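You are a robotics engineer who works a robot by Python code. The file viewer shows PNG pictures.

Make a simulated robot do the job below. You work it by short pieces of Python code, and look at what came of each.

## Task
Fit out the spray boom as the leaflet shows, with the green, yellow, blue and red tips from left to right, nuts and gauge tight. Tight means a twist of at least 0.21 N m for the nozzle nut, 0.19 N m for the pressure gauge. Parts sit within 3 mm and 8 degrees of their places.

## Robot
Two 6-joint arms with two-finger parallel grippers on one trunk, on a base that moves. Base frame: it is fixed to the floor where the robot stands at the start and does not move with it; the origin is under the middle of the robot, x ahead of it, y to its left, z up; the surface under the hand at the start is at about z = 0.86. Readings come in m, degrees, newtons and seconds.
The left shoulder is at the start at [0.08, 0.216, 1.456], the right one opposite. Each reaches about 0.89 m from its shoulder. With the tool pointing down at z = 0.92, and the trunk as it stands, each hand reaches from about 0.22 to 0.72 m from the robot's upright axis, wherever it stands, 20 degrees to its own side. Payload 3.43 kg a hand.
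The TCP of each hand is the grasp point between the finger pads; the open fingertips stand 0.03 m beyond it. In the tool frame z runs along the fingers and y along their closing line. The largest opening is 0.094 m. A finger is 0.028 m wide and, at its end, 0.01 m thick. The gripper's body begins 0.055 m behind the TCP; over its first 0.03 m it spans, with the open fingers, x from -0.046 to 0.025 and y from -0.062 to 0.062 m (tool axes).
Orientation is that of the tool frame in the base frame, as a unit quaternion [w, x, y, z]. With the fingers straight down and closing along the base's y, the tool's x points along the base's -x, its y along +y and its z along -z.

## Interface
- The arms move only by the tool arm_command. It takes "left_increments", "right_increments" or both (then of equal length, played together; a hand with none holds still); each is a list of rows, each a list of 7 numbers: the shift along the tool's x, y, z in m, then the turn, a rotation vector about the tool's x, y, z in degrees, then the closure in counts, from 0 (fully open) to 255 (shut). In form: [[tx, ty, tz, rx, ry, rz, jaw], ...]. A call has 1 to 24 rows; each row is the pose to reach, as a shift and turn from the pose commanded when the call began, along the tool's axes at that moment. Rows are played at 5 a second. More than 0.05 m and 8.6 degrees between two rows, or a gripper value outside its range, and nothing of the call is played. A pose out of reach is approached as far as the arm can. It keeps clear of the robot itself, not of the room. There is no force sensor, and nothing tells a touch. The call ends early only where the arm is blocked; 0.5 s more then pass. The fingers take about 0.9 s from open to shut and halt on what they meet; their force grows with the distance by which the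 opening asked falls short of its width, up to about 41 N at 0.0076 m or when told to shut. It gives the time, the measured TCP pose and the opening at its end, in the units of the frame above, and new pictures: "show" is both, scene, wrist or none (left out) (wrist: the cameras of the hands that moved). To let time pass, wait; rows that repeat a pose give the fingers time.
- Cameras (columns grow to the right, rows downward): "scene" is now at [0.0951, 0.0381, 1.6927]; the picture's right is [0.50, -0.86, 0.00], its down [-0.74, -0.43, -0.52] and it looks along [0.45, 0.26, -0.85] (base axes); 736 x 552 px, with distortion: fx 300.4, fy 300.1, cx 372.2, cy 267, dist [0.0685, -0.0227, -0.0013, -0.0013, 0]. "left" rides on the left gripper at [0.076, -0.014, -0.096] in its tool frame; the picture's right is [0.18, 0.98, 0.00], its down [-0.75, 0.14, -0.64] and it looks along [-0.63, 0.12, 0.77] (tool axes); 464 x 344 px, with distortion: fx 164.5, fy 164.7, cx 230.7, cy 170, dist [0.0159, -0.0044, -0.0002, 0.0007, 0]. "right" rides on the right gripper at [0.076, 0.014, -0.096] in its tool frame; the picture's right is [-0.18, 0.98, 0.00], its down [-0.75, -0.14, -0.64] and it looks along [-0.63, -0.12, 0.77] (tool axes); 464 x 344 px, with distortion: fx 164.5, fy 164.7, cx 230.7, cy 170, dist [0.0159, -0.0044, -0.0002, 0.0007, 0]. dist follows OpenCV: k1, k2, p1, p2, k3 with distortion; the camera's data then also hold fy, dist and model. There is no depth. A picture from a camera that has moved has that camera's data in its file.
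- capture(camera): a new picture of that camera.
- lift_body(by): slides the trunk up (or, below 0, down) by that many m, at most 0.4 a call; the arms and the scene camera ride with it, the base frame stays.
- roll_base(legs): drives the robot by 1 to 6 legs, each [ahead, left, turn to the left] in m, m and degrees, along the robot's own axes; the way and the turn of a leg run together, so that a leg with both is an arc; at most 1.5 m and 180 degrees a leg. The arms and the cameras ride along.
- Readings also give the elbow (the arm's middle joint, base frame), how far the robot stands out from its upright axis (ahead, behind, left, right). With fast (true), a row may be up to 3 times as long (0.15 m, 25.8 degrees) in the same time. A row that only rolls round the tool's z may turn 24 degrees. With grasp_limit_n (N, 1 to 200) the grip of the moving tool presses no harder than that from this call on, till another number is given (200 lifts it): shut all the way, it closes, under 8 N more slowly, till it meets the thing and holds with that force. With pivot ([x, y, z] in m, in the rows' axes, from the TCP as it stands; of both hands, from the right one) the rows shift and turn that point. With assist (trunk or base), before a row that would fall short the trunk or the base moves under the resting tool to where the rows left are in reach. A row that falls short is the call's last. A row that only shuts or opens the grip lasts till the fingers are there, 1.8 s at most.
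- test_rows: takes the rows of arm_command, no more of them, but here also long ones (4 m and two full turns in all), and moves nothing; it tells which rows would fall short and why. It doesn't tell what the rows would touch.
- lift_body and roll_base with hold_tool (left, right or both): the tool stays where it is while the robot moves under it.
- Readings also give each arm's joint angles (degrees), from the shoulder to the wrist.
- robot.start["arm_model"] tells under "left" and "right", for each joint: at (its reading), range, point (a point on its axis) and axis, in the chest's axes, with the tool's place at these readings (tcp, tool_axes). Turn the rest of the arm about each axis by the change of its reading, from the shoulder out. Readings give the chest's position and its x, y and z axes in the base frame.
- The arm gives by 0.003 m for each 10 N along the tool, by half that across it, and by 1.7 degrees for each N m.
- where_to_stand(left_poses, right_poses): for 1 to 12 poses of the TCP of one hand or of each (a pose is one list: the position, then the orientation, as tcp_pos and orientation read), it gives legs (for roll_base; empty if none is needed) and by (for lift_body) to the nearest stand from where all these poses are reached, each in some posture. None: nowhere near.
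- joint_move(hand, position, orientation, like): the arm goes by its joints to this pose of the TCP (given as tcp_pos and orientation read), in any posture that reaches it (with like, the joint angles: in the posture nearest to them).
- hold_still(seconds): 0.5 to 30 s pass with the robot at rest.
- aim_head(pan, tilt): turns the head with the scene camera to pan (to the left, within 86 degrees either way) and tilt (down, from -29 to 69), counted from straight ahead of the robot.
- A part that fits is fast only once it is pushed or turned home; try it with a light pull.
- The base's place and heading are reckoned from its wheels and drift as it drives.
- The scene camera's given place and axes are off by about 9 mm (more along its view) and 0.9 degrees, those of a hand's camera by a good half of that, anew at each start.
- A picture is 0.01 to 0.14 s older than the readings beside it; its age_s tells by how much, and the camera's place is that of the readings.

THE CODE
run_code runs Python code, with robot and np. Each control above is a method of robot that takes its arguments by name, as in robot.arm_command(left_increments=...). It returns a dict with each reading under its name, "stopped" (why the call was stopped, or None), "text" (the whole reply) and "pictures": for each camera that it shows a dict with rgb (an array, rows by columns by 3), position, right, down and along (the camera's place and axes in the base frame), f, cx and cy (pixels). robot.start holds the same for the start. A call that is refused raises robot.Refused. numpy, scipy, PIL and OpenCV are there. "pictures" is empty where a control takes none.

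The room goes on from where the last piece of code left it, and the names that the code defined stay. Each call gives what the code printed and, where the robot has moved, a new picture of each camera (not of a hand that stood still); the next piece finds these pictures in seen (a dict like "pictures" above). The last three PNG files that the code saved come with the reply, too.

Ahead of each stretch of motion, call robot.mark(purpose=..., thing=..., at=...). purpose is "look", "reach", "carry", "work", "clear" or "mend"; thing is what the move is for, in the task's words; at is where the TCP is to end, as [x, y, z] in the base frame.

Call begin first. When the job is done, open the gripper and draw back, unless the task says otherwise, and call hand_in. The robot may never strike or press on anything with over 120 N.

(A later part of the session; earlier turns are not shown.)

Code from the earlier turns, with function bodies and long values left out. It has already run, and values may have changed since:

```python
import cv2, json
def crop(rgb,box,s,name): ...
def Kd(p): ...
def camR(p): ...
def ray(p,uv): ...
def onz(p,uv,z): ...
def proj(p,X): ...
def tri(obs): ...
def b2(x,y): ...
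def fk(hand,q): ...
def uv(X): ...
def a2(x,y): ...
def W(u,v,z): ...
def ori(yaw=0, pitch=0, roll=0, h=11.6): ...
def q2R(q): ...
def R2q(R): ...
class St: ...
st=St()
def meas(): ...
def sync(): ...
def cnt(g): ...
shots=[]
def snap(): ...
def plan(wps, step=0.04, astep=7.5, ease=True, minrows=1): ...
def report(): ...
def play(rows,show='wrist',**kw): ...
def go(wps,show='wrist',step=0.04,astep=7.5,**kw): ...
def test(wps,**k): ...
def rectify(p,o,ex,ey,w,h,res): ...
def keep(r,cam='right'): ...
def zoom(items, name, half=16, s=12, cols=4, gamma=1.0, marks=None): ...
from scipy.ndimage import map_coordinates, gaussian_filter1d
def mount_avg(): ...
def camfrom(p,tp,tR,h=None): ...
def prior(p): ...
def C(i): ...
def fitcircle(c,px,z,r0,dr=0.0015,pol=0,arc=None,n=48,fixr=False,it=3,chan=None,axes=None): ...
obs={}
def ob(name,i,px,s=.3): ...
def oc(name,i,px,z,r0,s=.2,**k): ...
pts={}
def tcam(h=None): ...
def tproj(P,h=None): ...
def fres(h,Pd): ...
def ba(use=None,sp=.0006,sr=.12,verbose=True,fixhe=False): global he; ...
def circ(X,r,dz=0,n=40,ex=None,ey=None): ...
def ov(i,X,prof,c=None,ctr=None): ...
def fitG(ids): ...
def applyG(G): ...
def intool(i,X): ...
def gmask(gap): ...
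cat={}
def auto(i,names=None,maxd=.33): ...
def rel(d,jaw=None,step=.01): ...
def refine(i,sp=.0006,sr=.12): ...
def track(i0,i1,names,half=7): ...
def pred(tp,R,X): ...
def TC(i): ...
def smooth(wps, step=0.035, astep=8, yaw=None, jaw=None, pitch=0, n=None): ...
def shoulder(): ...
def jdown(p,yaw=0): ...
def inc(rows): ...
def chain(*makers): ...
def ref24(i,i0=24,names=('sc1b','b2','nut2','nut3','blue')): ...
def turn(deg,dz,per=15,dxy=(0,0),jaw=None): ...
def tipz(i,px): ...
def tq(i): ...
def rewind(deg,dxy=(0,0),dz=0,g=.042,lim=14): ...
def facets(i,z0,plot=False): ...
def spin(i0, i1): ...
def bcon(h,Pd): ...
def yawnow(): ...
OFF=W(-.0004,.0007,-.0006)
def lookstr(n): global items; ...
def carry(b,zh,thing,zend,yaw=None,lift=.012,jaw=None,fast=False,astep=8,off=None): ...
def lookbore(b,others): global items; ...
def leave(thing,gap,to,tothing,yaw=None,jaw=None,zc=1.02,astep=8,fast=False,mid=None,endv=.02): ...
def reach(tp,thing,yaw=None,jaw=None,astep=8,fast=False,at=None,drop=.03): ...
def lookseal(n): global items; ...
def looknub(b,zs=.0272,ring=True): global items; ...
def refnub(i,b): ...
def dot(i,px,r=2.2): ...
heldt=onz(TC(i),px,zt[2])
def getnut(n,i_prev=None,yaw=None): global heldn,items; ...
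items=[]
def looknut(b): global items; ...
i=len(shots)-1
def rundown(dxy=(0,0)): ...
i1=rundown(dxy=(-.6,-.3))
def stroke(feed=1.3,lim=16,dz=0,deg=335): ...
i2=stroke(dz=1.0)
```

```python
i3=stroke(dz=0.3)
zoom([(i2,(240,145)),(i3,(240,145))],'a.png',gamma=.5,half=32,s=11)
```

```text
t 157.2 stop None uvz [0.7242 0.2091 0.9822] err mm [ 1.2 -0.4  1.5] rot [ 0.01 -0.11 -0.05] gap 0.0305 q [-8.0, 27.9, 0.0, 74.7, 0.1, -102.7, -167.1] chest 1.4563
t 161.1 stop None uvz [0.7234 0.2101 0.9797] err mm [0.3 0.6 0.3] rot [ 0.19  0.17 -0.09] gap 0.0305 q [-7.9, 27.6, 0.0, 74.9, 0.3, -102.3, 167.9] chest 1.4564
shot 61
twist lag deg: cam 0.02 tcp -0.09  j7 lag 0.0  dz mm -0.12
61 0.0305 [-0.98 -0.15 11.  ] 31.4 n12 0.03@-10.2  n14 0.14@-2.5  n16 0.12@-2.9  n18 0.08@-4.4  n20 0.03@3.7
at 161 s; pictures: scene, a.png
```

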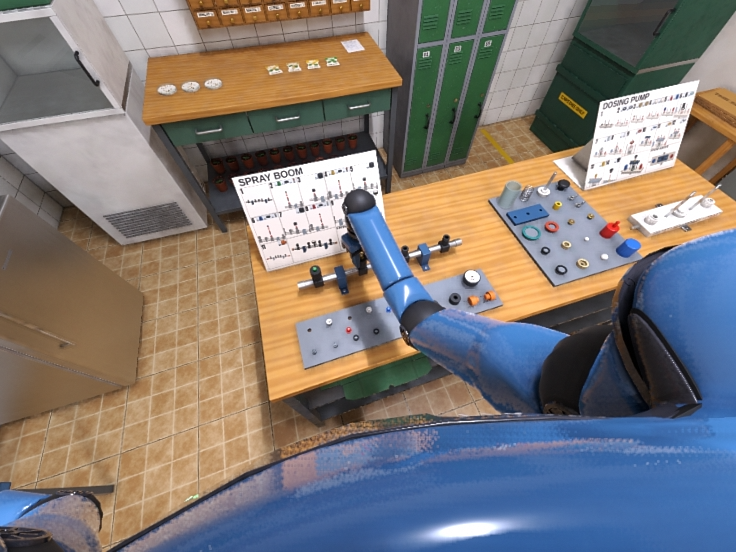

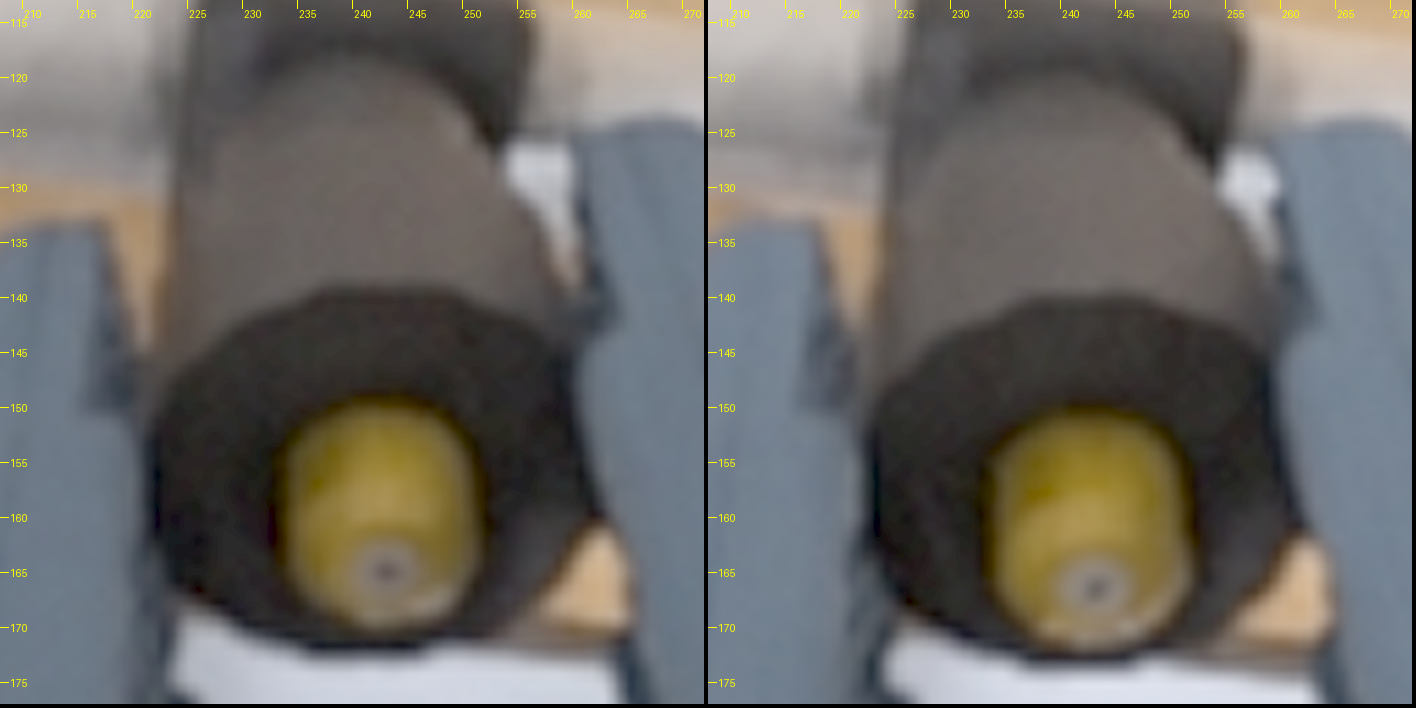

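```python
rewind(235,lim=30)
play(turn(110,.4,per=14),fast=True)
i=len(shots)-1;tq(i);facets(i,.0102);print('free phase',(-2.9+235+11.25)%22.5-11.25)
```

```text
t 165.4 stop None uvz [0.723  0.2102 0.9792] err mm [-0.1  0.7 -0.2] rot [-0.08  0.08 -0.08] gap 0.0312 q [-8.0, 27.8, 0.0, 74.6, 0.1, -102.4, -67.2] chest 1.4564
t 167.4 stop None uvz [0.7235 0.2081 0.9792] err mm [ 0.4 -1.4  0.2] rot [-0.02 -0.11 -0.22] gap 0.0313 q [-8.0, 27.7, 0.0, 74.6, 0.0, -102.3, 42.7] chest 1.4563
shot 62
twist lag deg: cam -0.25 tcp -0.22  j7 lag 359.7  dz mm 0.29
62 0.0313 [ 0.5  -0.02 10.2 ] 31.3 n12 0.05@3.9  n14 0.04@-4.4  n16 0.18@-5.9  n18 0.11@-4.1  n20 0.07@4.6
free phase 7.099999999999994
at 167 s; pictures: scene, right
```

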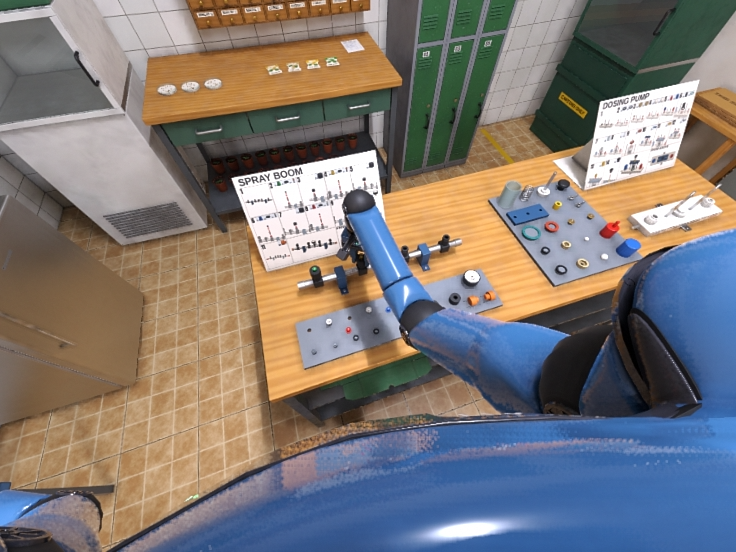

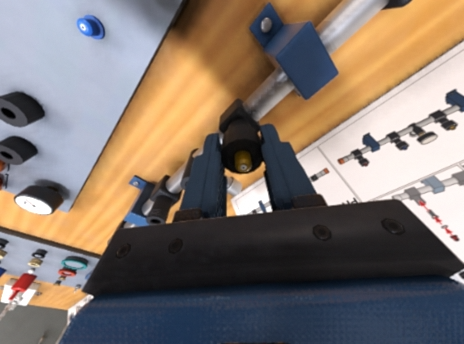

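```python
def finish(deg=18):
    play(chain(lambda:plan([(None,None,255),(None,None,255)]),lambda:turn(deg,0,per=3.6)),grasp_limit_n=41)
    i=len(shots)-1;tq(i);facets(i,.0102);return i
i=finish()
```

```text
t 169.0 stop None uvz [0.7218 0.2091 0.9792] err mm [-1.3 -0.4  0.2] rot [ 0.11 -0.04 -0.69] gap 0.0298 q [-8.1, 27.7, 0.0, 74.7, -0.1, -102.4, 60.3] chest 1.4563
shot 63
twist lag deg: cam -0.68 tcp -0.69  j7 lag 359.2  dz mm 0.03
63 0.0298 [-0.47 -0.18 10.2 ] 31.3 n12 0.03@-2.0  n14 0.01@7.8  n16 0.13@10.1  n18 0.11@9.2  n20 0.02@4.3
at 169 s; pictures: scene, right
```

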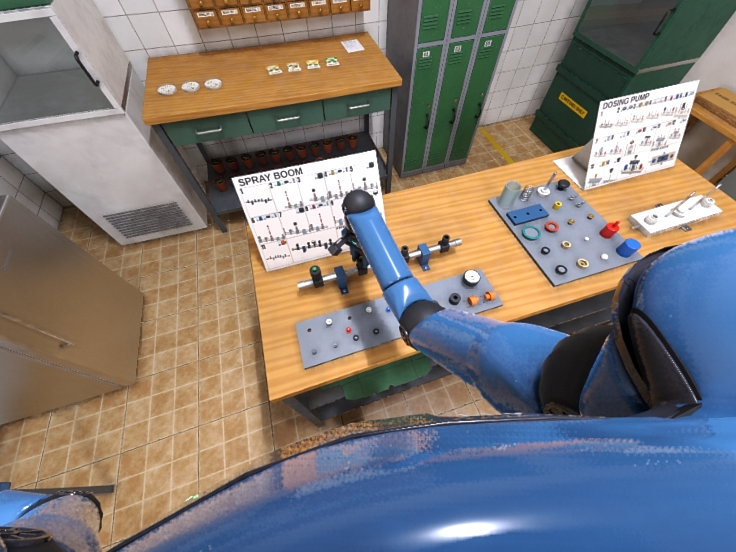

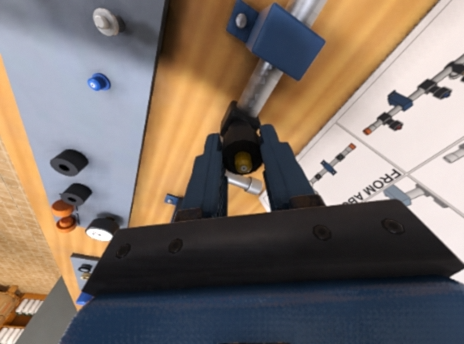

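```python
def letgo(thing,g=.042):
    robot.mark(purpose='clear',thing=thing,at=(st.p+[0,0,.04]).tolist())
    i=len(shots)-1;go([(None,None,cnt(g))]);tq(i+1);s=spin(i,i+1);print('twist N m',s/1.7);return s/1.7
T2=letgo('nozzle nut')
def nextstr(n):
    X=pts[n];tp=np.array([X[0],X[1],.9230])+OFF;p0=st.p.copy()
    robot.mark(purpose='reach',thing='white strainer',at=tp.tolist())
    d=(tp-p0)*[1,1,0];L=np.linalg.norm(d);d/=L
    def cap(p):
        p=p.copy()
        while jdown(p)[0]>112.5: p[2]-=.001
        return p
    rows=chain(lambda:plan([(p0+[0,0,.015],None,None,.015)]),lambda:smooth([p0+W(-.003,0,.042),cap(p0+W(-.06,0,.032)+d*.01),cap(tp-d*.015+[0,0,.045]),tp+[0,0,.018],tp],yaw=(yawnow(),-90),jaw=cnt(.02)))
    rows=rows[:-1]+[((rows[-2][0]*.3+rows[-1][0]*.7),)+rows[-1][1:],rows[-1]]
    assert max(jdown(r_[0])[0] for r_ in rows)<114
    play(rows);return lookstr(n)
if T2>.3: held=nextstr('wh2')
```

```text
t 169.7 stop None uvz [0.723  0.2095 0.9811] err mm [-0.1 -0.   2.1] rot [ 0.07 -0.15 -0.07] gap 0.0419 q [-8.1, 27.7, 0.0, 74.7, -0.1, -102.4, 61.0] chest 1.4564
shot 64
twist lag deg: cam 0.02 tcp -0.07  j7 lag 359.9  dz mm 2.57
spin 63 64 125 shift [0.62 0.3  0.84] turn deg [-0.03  0.02  1.07] res 0.1
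twist N m 0.6308274336010821
t 172.3 stop None uvz [0.5895 0.2263 0.922 ] err mm [-1.3 -0.8 -0.4] rot [ 0.02 -0.16 -0.01] gap 0.0201 q [-13.3, 6.0, 0.0, 95.6, -0.1, -101.7, 103.2] chest 1.4563
shot 65
s3 65 [0.01 0.08] d 6.85 res 0.08 
s4 65 [-0.42  0.03] d 6.89 res 0.06 
wh2 65 [240.7  144.39] d 21.63 res 0.09 [0.5902 0.2255 0.8911]
refined 65 3 [0.66 0.37 0.15] [0.03 0.06 0.13] vs cmd [ 0.17  0.04 -0.01] cost 11.3
wh2 in tool [-0.7051  0.278  31.2941]
at 172 s; pictures: scene, right, a.png
```

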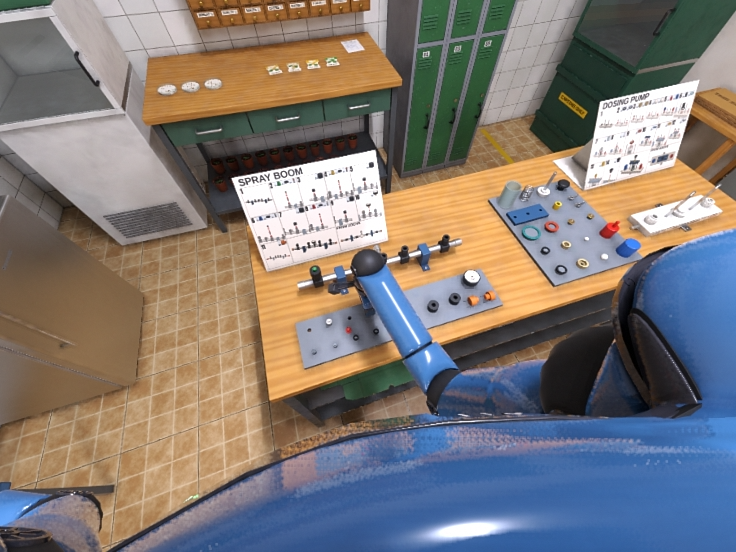

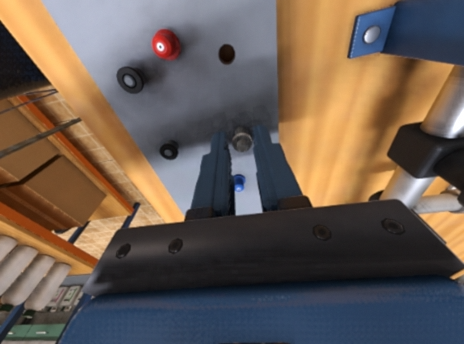

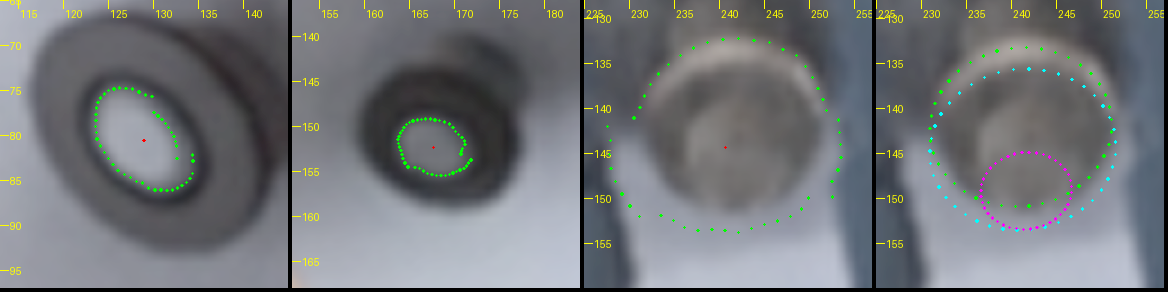

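```python
del obs['wh2'][65]
ba(verbose=False)
for n in ('b1','b2','g','b3','s3','s4','blue','red'): print(n,uv(pts[n]))
go([rel([0,.5,-.4]),(None,None,255)],grasp_limit_n=10,show=None)
cat.pop('wh2')
carry('b3',1.031,'white strainer',.994,off=W(0,.0004,-.0003))
d=lookbore('b3',None)
```

```text
cost 170.0 dof 324 he mm [-5.6  -9.21  7.52] [0.28 0.18 0.57] deg [ 0.01  0.1  -0.08] [0.05 0.07 0.06] F [0.0135 0.0009 0.0299]
b1 [0.7195 0.349  0.9568]
b2 [0.7224 0.2091 0.9568]
g [0.7239 0.139  0.9465]
b3 [0.7253 0.0692 0.9568]
s3 [0.5221 0.2849 0.8845]
s4 [0.5233 0.2251 0.8845]
blue [0.5798 0.1685 0.8867]
red [0.5528 0.2986 0.8876]
t 174.0 stop None uvz [0.5912 0.2269 0.9225] err mm [-0.2 -0.2 -0.3] rot [ 0.11 -0.23 -0.01] gap 0.0062 q [-13.3, 6.1, 0.0, 95.5, -0.1, -101.8, 103.2] chest 1.4563
clear [(142, -36), (101, -25), (67, -12), (37, -3), (7, 3), (0, 0)] j6 113.1
t 176.5 stop None uvz [0.7237 0.0685 1.0315] err mm [-1.7 -1.1  0.8] rot [ 0.09 -0.07 -0.01] gap 0.0065 q [7.5, 29.8, 0.0, 80.6, -0.1, -110.6, 82.4] chest 1.4564
shot 66
g 66 [ 0.31 -2.58] d 13.04 res 0.2 
nut3 66 [-0.48 -0.61] d 10.91 res 0.15 
refined 66 2 [-0.54 -1.38 -0.34] [-0.03 -0.04  0.01] vs cmd [-0.24 -1.71  0.09] cost 5.9
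by others [ 1.4688  0.4376 74.0041]
b3 66 [238.21 120.31] d 11.2 res 0.13 [0.7244 0.0692 0.9568]
refined 66 3 [-0.24 -1.36 -0.3 ] [-0.02 -0.    0.04] vs cmd [ 0.06 -1.7   0.14] cost 12.5
b3 in tool [ 1.4366  0.1792 74.0493] [ 1.4327 -0.7124 74.0522]
at 176 s; pictures: scene, right, b.png, a.png
```

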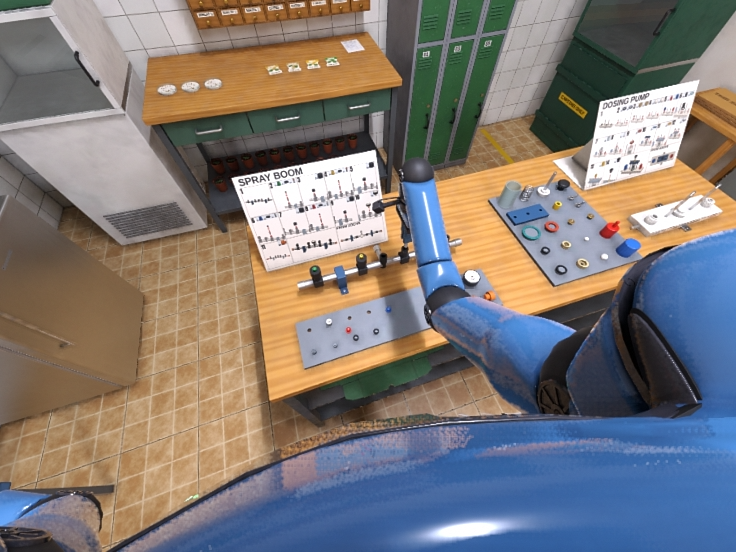

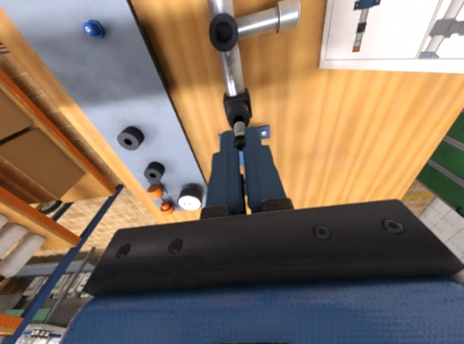

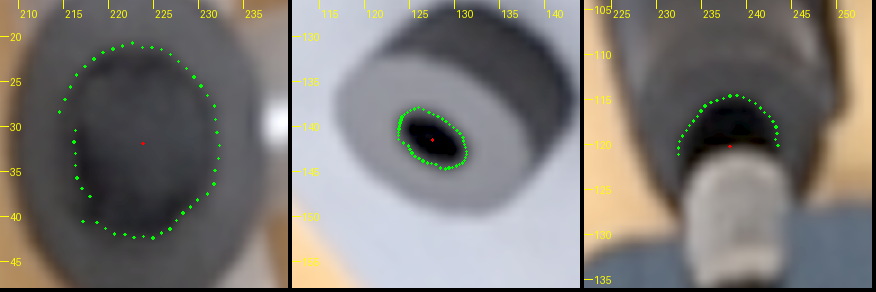

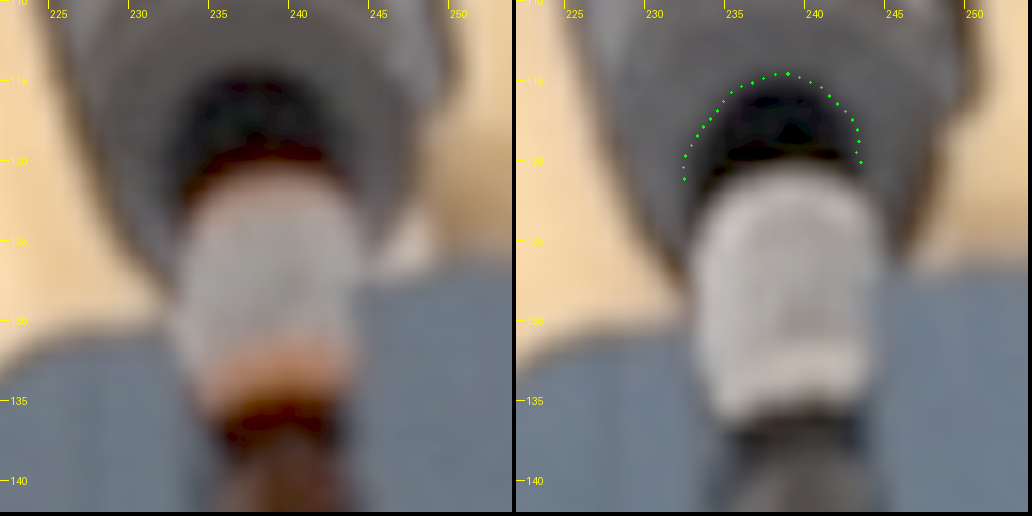

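```python
go([rel([.25,-.35,7],step=.007),rel([.25,-.35,16.5],step=.0035)])
i=len(shots)-1
zoom([(9,(238,130)),(i,(238,130))],'a.png',gamma=.5,half=20,s=14)
```

```text
t 177.9 stop None uvz [0.7251 0.0693 1.0138] err mm [ 0.2 -0.5 -0.4] rot [ 0.11 -0.23 -0.01] gap 0.0065 q [7.3, 29.0, 0.0, 78.9, -0.2, -108.0, 82.5] chest 1.4563
shot 67
at 178 s; pictures: scene, right, a.png
```

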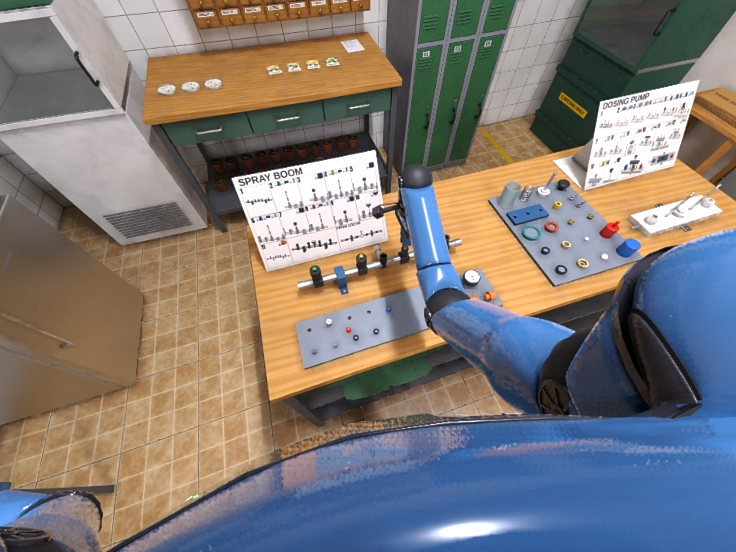

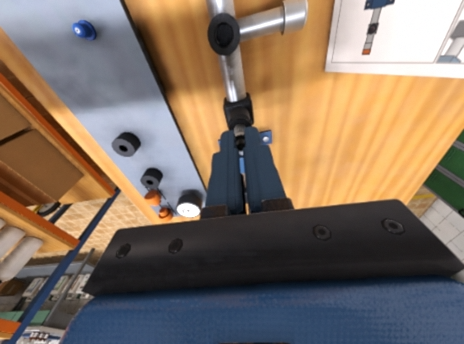

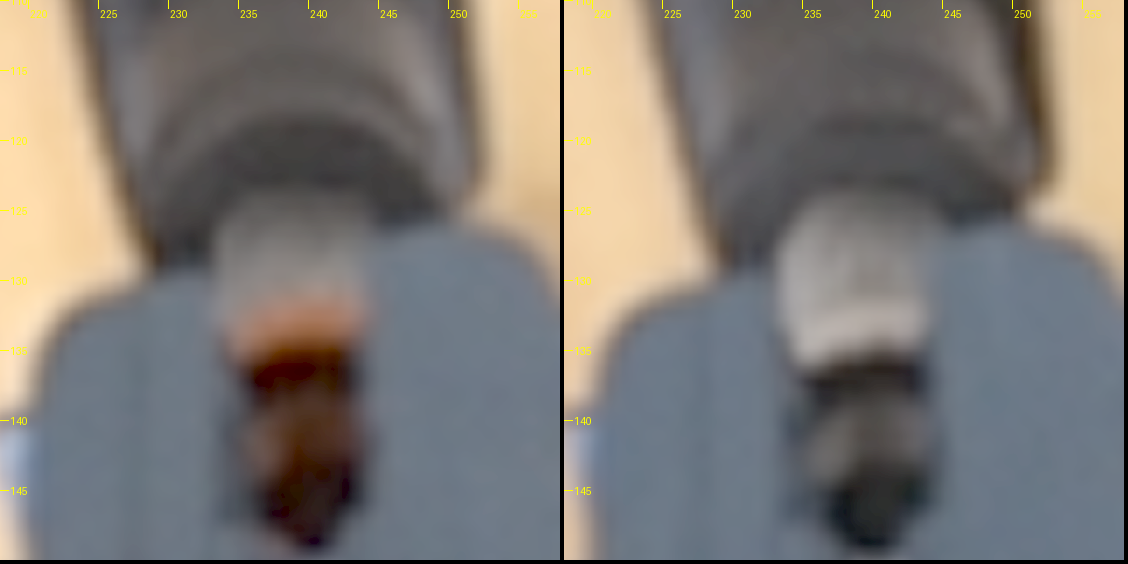

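```python
go([rel([0,0,19],step=.0065),rel([0,0,23])])
i=leave('white strainer',.026,None,None)
zoom([(i-1,(240,135)),(45,(240,125)),(i,(240,125))],'c.png',gamma=.6,half=20,s=12)
cat.pop('b3')
X=pts['s4'];reach(np.array([X[0],X[1],.9103])+OFF,'seal')
held=lookseal('s4')
```

```text
t 179.1 stop None uvz [0.7249 0.0686 0.9934] err mm [-0.1 -1.2  2.2] rot [ 0.02 -0.16 -0.01] gap 0.0065 q [7.3, 28.5, 0.0, 75.9, -0.2, -104.4, 82.5] chest 1.4563
shot 68
t 180.7 stop None uvz [0.7251 0.0688 1.0204] err mm [ 0.2 -1.   0.4] rot [ 0.   0.  -0.1] gap 0.0257 q [7.5, 29.1, 0.0, 79.8, 0.1, -108.8, 82.4] chest 1.4571
shot 69
Traceback (most recent call last):
  File "code90", line 6, in <module>
    X=pts['s4'];reach(np.array([X[0],X[1],.9103])+OFF,'seal')
                ~~~~~^^^^^^^^^^^^^^^^^^^^^^^^^^^^^^^^^^^^^^^^
  File "code71", line 18, in reach
    assert max(jdown(r_[0])[0] for r_ in rows)<114
           ^^^^^^^^^^^^^^^^^^^^^^^^^^^^^^^^^^^^^^^
AssertionError
at 181 s; pictures: scene, right, c.png
```

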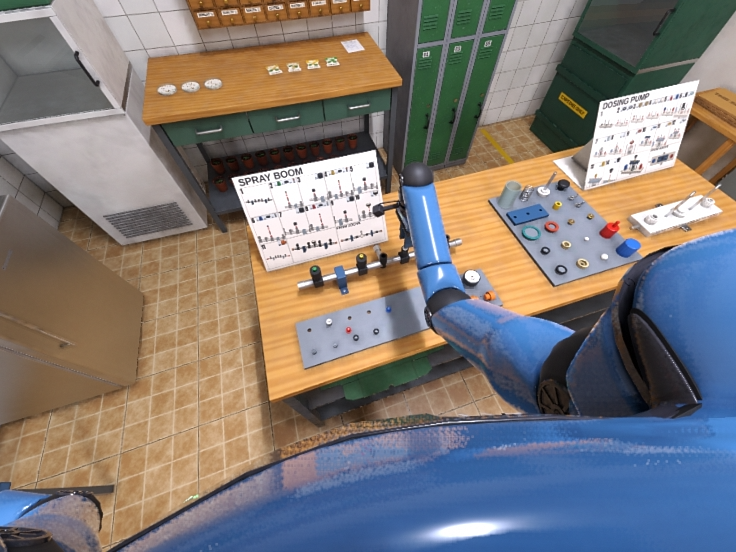

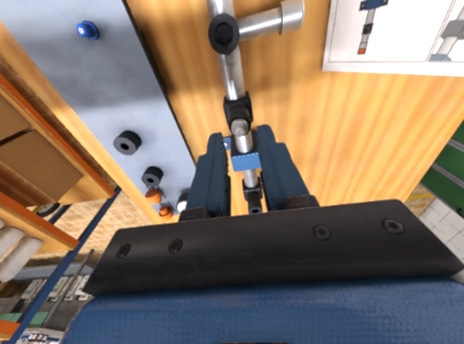

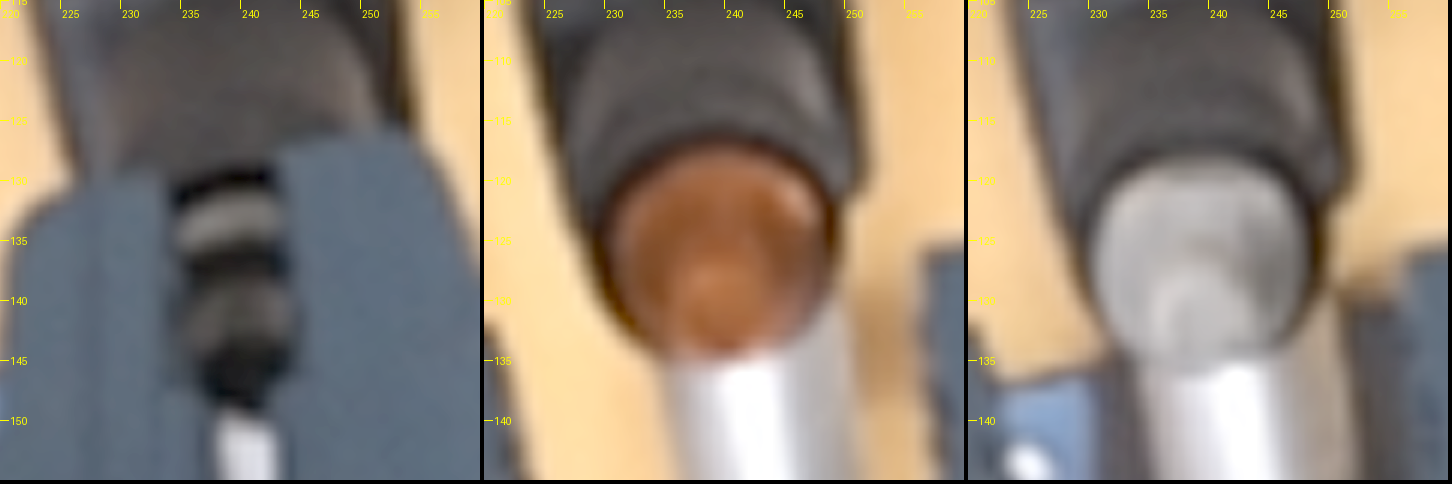

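```python
_smooth=smooth
def smooth(*a,**k):
    out=[]
    for p,R,j in _smooth(*a,**k):
        p=p.copy();n=0
        while jdown(p)[0]>113 and n<15: p[2]-=.001;n+=1
        out.append((p,R,j))
    return out
X=pts['s4'];reach(np.array([X[0],X[1],.9103])+OFF,'seal')
held=lookseal('s4')
```

```text
t 183.4 stop None uvz [0.5215 0.2242 0.9099] err mm [-1.4 -1.6  0.2] rot [ 0.14  0.18 -0.01] gap 0.0257 q [-15.7, -4.6, 0.0, 105.4, 0.1, -100.7, 105.7] chest 1.4571
shot 70
s3 70 [-0.91  0.79] d 6.3 res 0.13 
s4 70 [242.08 147.4 ] d 7.23 res 0.09 [0.5233 0.2246 0.8845]
refined 70 2 [ 0.25  0.27 -0.32] [ 0.   -0.   -0.08] vs cmd [-0.09 -0.4  -0.2 ] cost 3.5
s4 peg [-0.3551  0.5327 25.0318] ring [-1.0629  0.7973 26.3297] 0.008104503864047315
at 183 s; pictures: scene, right, a.png
```

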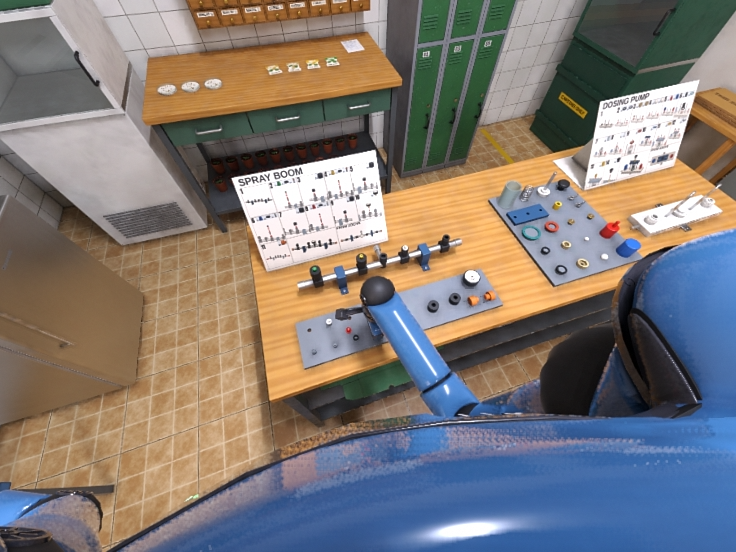

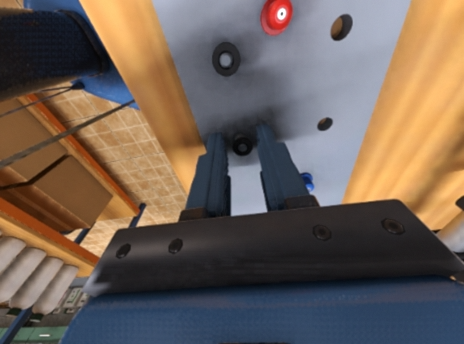

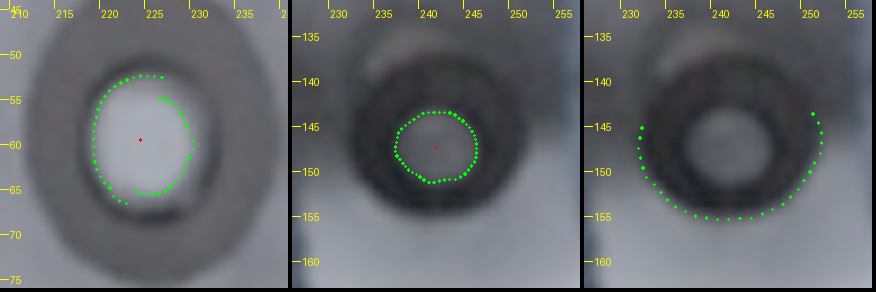

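```python
go([rel([-.3,.6,-.2]),(None,None,255)],grasp_limit_n=10,show=None)
cat.pop('s4')
carry('b3',1.012,'seal',.992,lift=.008,off=W(-.0005,.0006,-.0003))
i,M=looknub('b3',zs=.0265)
zoom([(14,(240,138)),(i,(240,138),M)],'a.png',gamma=.5,half=20,s=15)
```

```text
t 184.7 stop None uvz [0.5233 0.2242 0.9088] err mm [-0.3 -1.4 -1.1] rot [-0.02  0.16 -0.01] gap 0.0157 q [-15.6, -4.5, 0.0, 105.3, 0.1, -100.8, 105.5] chest 1.4571
clear [(145, -25), (106, -13), (71, 0), (39, 7), (8, 6), (0, 0)] j6 112.9
t 187.4 stop None uvz [0.725  0.0678 1.0118] err mm [ 0.2 -2.   0.1] rot [ 0.14  0.18 -0.01] gap 0.0157 q [7.5, 28.9, 0.0, 78.7, 0.1, -107.7, 82.4] chest 1.4572
shot 71
g 71 [ 0.06 -0.33] d 13.54 res 0.15 
nut3 71 [-0.38  0.2 ] d 11.0 res 0.07 
nut4 71 [-0.29  0.06] d 10.55 res 0.13 
refined 71 3 [-0.08 -0.16 -0.35] [ 0.01 -0.06  0.03] vs cmd [-0.33 -1.61  0.57] cost 1.2
b3 by others [ 0.8218  0.8966 55.4842]
flange [-0.3127  0.2217 55.1812] [239.87 130.2 ] 0.044593005783237855
seal hole [-0.0078  0.001  26.5   ] [241.02 146.13] 0.004061961216628621 0.13013653452580012
at 187 s; pictures: scene, right, a.png
```

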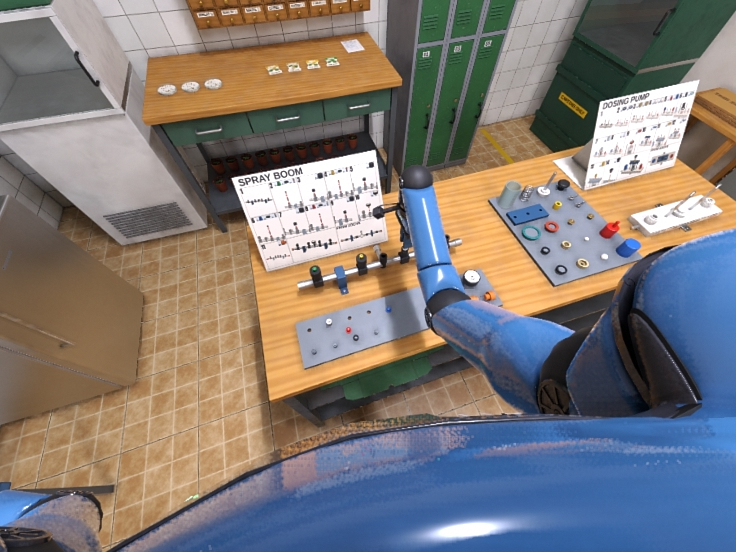

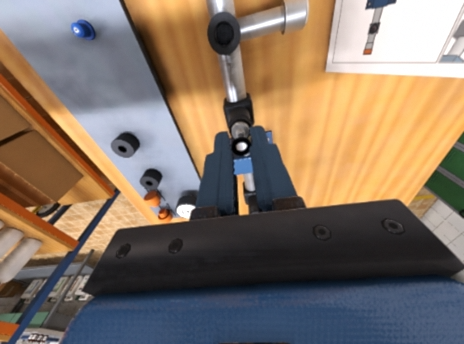

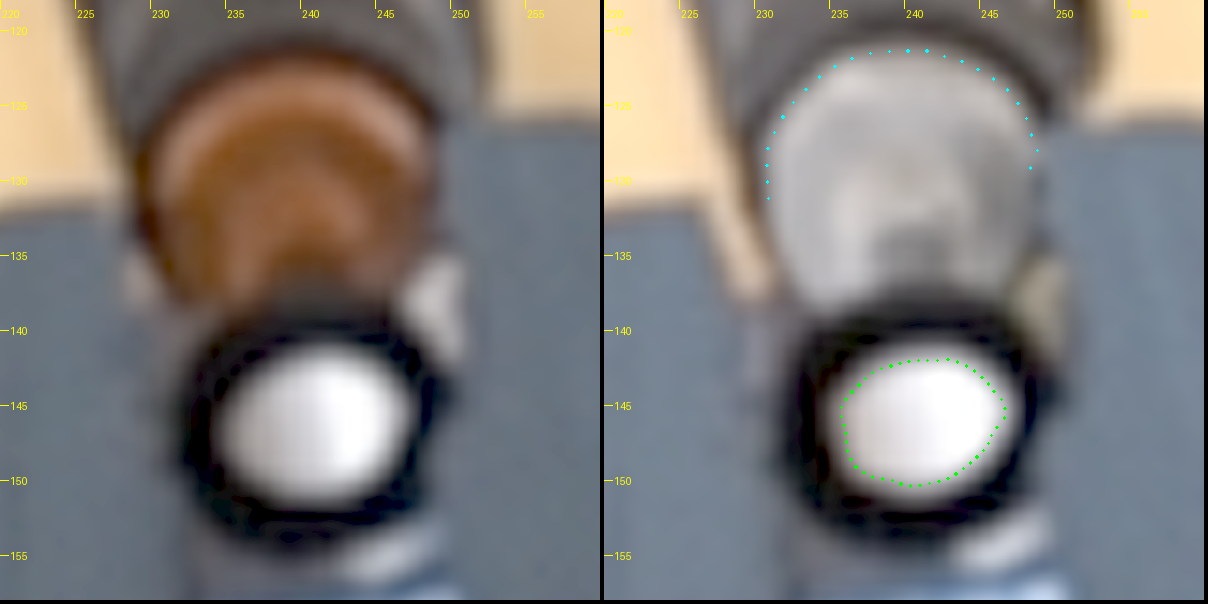

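```python
go([rel([-.55,.15,7],step=.007),rel([-.55,.15,13]),rel([-.55,.15,21],step=.003)])
i=len(shots)-1
zoom([(48,(240,140)),(i,(240,140))],'a.png',gamma=.5,half=20,s=15)
```

```text
t 188.8 stop None uvz [0.7236 0.0686 0.9926] err mm [-1.4 -0.6  1.9] rot [-0.02  0.16 -0.01] gap 0.0157 q [7.5, 28.2, 0.0, 76.1, 0.1, -104.3, 82.4] chest 1.4572
shot 72
at 189 s; pictures: scene, right, a.png
```

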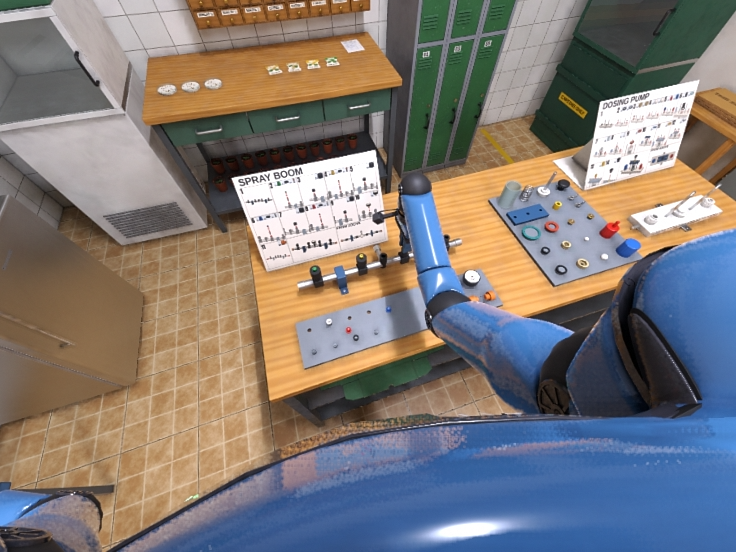

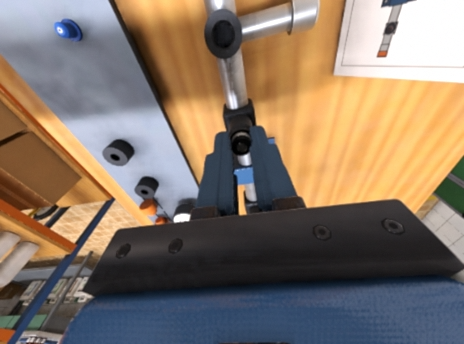

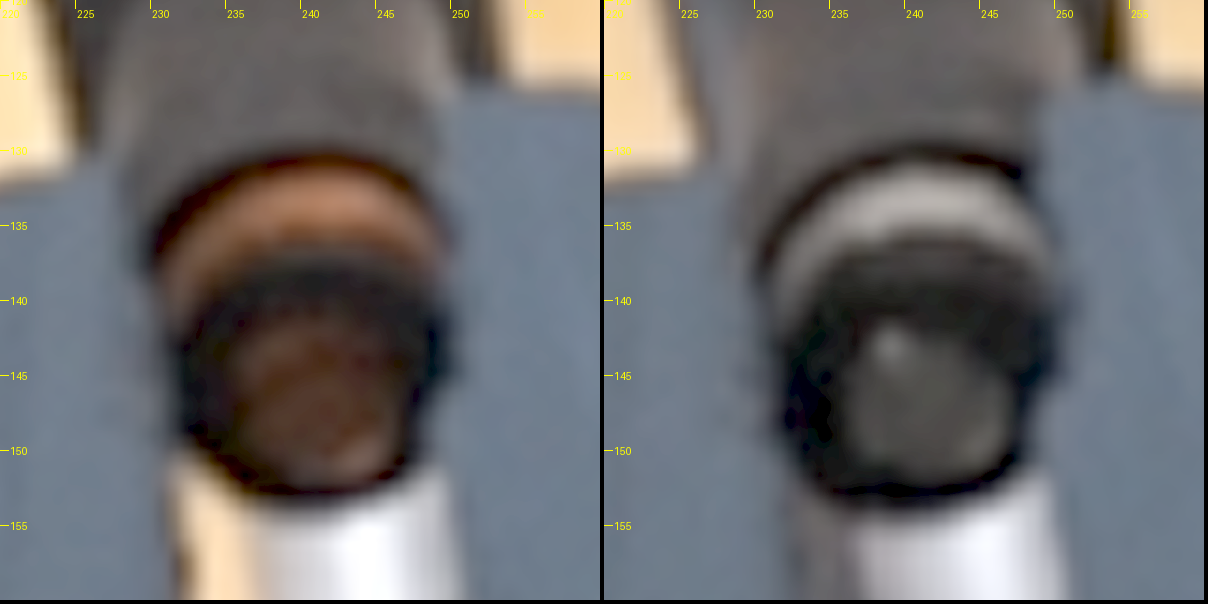

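```python
i=leave('seal',.024,None,None)
zoom([(49,(240,128)),(i,(240,128))],'c.png',gamma=.6,half=20,s=12)
def totip(n,yaw):
    global items
    X=pts[n];tp=np.array([X[0],X[1],.9072])+OFF
    reach(tp+[0,0,.02],n+' tip',yaw=yaw,at=tp,drop=.02)
    i=len(shots)-1;items=[];auto(i);refine(i)
    px=dot(i,proj(C(i),X)[0],1.4);zt=intool(i,X);h=onz(TC(i),px,zt[2]);print(zt*1e3,px,h*1e3)
    zoom(items+[(i,px,[(px,(255,0,0))])],'a.png',gamma=.6,s=9,cols=5);return h*1e3
d=totip('blue',(-90,0))
```

```text
t 190.5 stop None uvz [0.7247 0.0692 1.0196] err mm [-0.3 -0.1 -0.4] rot [-0.09  0.07 -0.01] gap 0.0236 q [7.5, 29.1, 0.0, 79.9, 0.1, -108.9, 82.4] chest 1.4571
shot 73
t 194.0 stop None uvz [0.5789 0.1678 0.9271] err mm [-0.5 -1.4  0.5] rot [-0.1  -0.13 -0.11] gap 0.0236 q [-4.8, 2.7, 0.0, 100.4, 0.0, -102.9, 4.7] chest 1.4571
shot 74
s3 74 [-0.53  1.02] d 7.23 res 0.04 
nut3 74 [0.77 0.37] d 11.93 res 0.07 
refined 74 2 [-0.43 -0.09  0.18] [-0.01  0.01 -0.01] vs cmd [-0.38 -0.76  0.29] cost 0.7
[-0.7022  0.0104 40.2128] [239.0092 137.0699] [ 0.8715 -0.9888 40.2128]
at 194 s; pictures: scene, right, c.png, a.png
```

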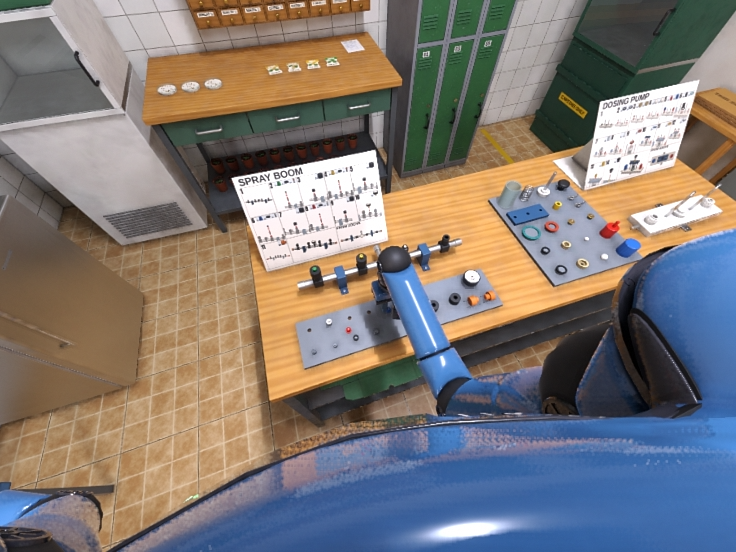

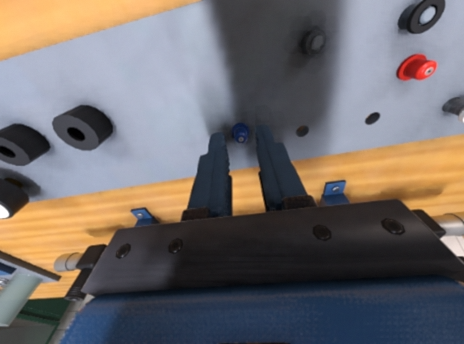

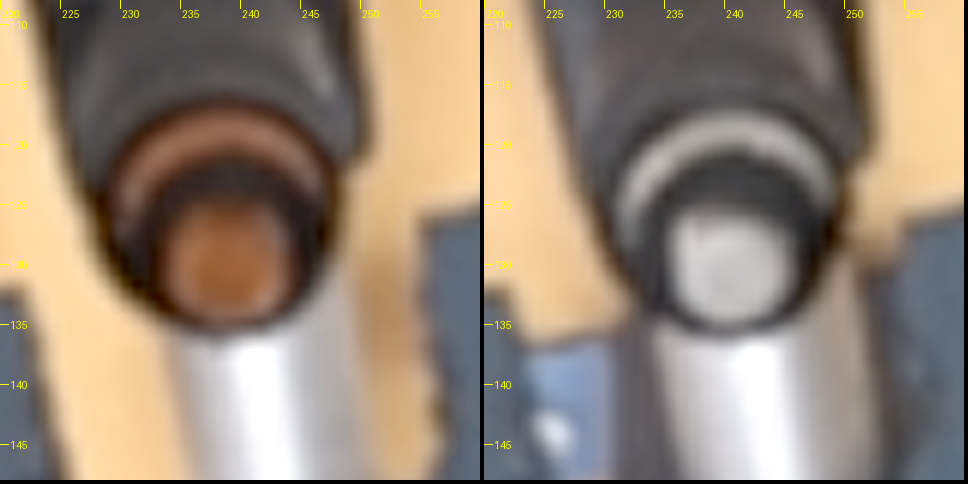

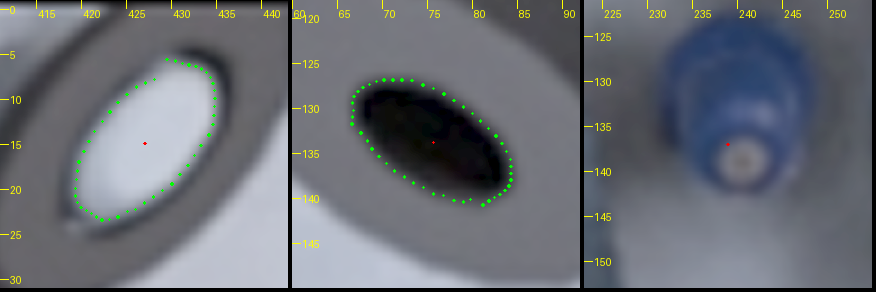

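```python
def dot(i,px,r=1.5):
    g=shots[i]['rgb'].astype(float).min(2);w=cv2.GaussianBlur(g,(0,0),1.5)
    a=np.arange(-r,r+.01,.05);xs,ys=np.meshgrid(px[0]+a,px[1]+a)
    v=map_coordinates(cv2.GaussianBlur(g,(0,0),1.3)-.75*cv2.GaussianBlur(g,(0,0),.6),[ys,xs],order=3);k=v.argmax();return np.array([xs.flat[k],ys.flat[k]])
px=dot(74,(240.5,138.8));print(px,onz(TC(74),px,.0394)*1e3)
def griptip(d,dz):
    global heldt
    go([rel([d[0],d[1],dz-6],step=.016),rel([d[0],d[1],dz]),(None,None,None),(None,None,255)],grasp_limit_n=10)
    i=len(shots)-1;px=dot(i,(241.5,151));heldt=onz(TC(i),px,.0195);print(px,heldt*1e3);return i
i0=griptip((-.4,0),19.9)
carry('b3',1.0115,'blue tip',.999,off=W(-.0002,.0008,-.0003))
i,M=looknub('b3',ring=False)
zoom([(i0,(240,138)),(52,(240,138)),(i,(240,138),M)],'a.png',gamma=.5,half=20,s=12);zoom(items,'b.png',gamma=.6,s=9,cols=5)
```

```text
[240.65 139.05] [-0.8478  0.165  39.4   ]
t 196.4 stop None uvz [0.5787 0.1688 0.9068] err mm [-1.2 -0.4  0.1] rot [0.   0.   0.01] gap 0.0104 q [-5.0, 2.5, 0.0, 97.1, 0.0, -99.5, 4.9] chest 1.4572
shot 75
[241.55 150.95] [-0.0498  0.0799 19.5   ]
clear [(147, -39), (104, -27), (69, -9), (40, 6), (8, 6), (0, 0)] j6 111.7
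t 198.7 stop None uvz [0.7254 0.0677 1.0118] err mm [ 0.3 -2.3  0.6] rot [0.   0.   0.01] gap 0.0104 q [7.4, 28.8, 0.0, 78.7, 0.0, -107.5, -7.5] chest 1.4572
shot 76
g 76 [0.49 0.37] d 12.1 res 0.17 
refined 76 1 [-0.24 -0.3  -0.24] [-0.03  0.01  0.01] vs cmd [-0.24 -0.98  0.63] cost 0.7
b3 by others [-0.5061  0.1311 55.0448]
flange [-1.6311 -0.3877 54.7431] [239.46 131.78] 0.04722534601157413
at 199 s; pictures: scene, right, a.png, b.png
```

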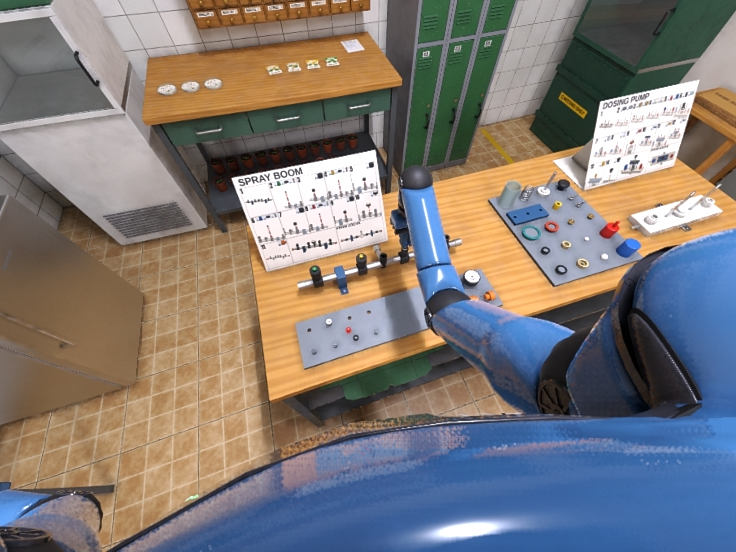

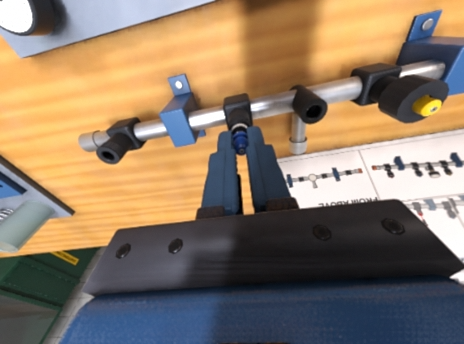

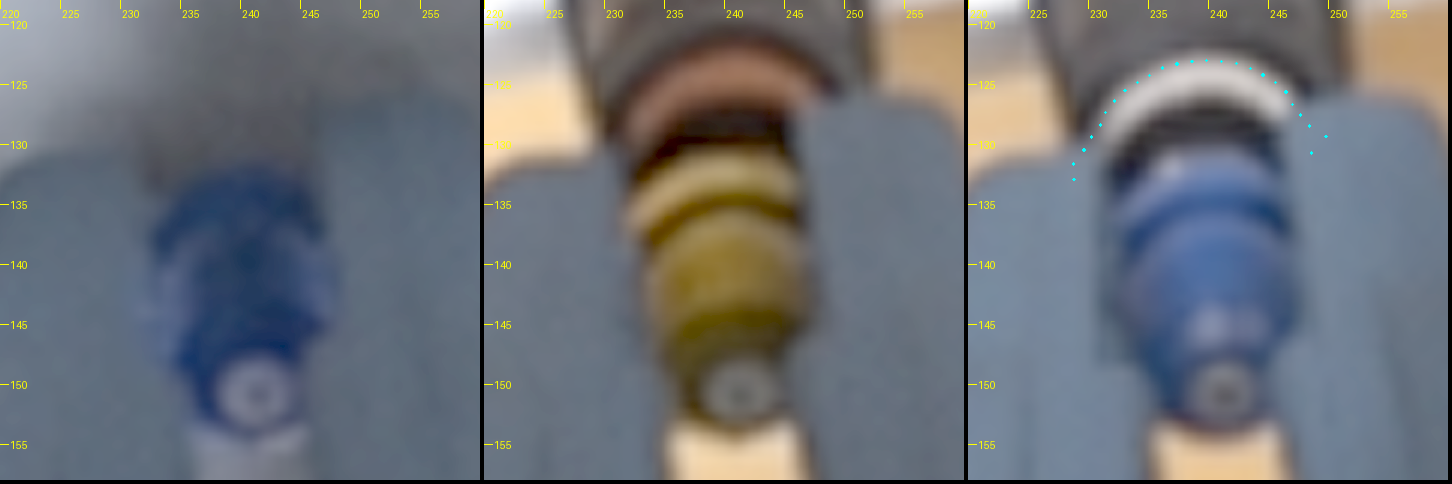

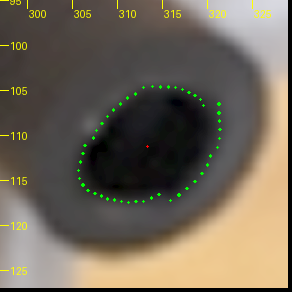

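```python
items=[];pts['b4']=oc('b4',76,(108,156),pts['b3'][2],.0056,pol=1,s=.3,dr=.002)['X'];oc('sc2',76,pts['sc2'],0,.0045,chan=(1,0,0),pol=-1,s=.4,dr=.002)
oc('b4',69,(255,208.3),pts['b3'][2],.0056,pol=1,s=.5,dr=.0012,fixr=True)
zoom(items,'b.png',gamma=.6,s=9,cols=5)
go([rel([-.95,-.65,3.5]),rel([-.95,-.65,12.0],step=.0022)])
i,M=looknub('b3',ring=False)
zoom([(54,(240,138)),(i,(240,138))],'a.png',gamma=.5,half=20,s=15)
```

```text
b4 76 [107.88 155.18] d 10.63 res 0.13 [ 0.7281 -0.071   0.9568]
sc2 76 [178.28  84.55] d 8.16 res 0.06 [ 0.6931 -0.0028  0.8644]
b4 69 [254.71 209.64] d 11.2 res 0.08 [ 0.7283 -0.0677  0.9568]
t 200.0 stop None uvz [0.727  0.0672 0.9996] err mm [ 0.9 -2.1  0.4] rot [0.   0.   0.01] gap 0.0104 q [7.5, 28.7, 0.0, 76.8, 0.0, -105.4, -7.6] chest 1.4572
shot 77
g 77 [-0.38 -0.36] d 12.52 res 0.12 
refined 77 1 [0.22 0.22 0.21] [ 0.02 -0.   -0.01] vs cmd [ 0.04 -1.14  1.06] cost 0.5
b3 by others [ 0.7545  0.9292 43.4811]
flange [-0.5081  0.3507 43.1793] [240.61 136.56] 0.07450020480924575
at 200 s; pictures: scene, right, b.png, a.png
```

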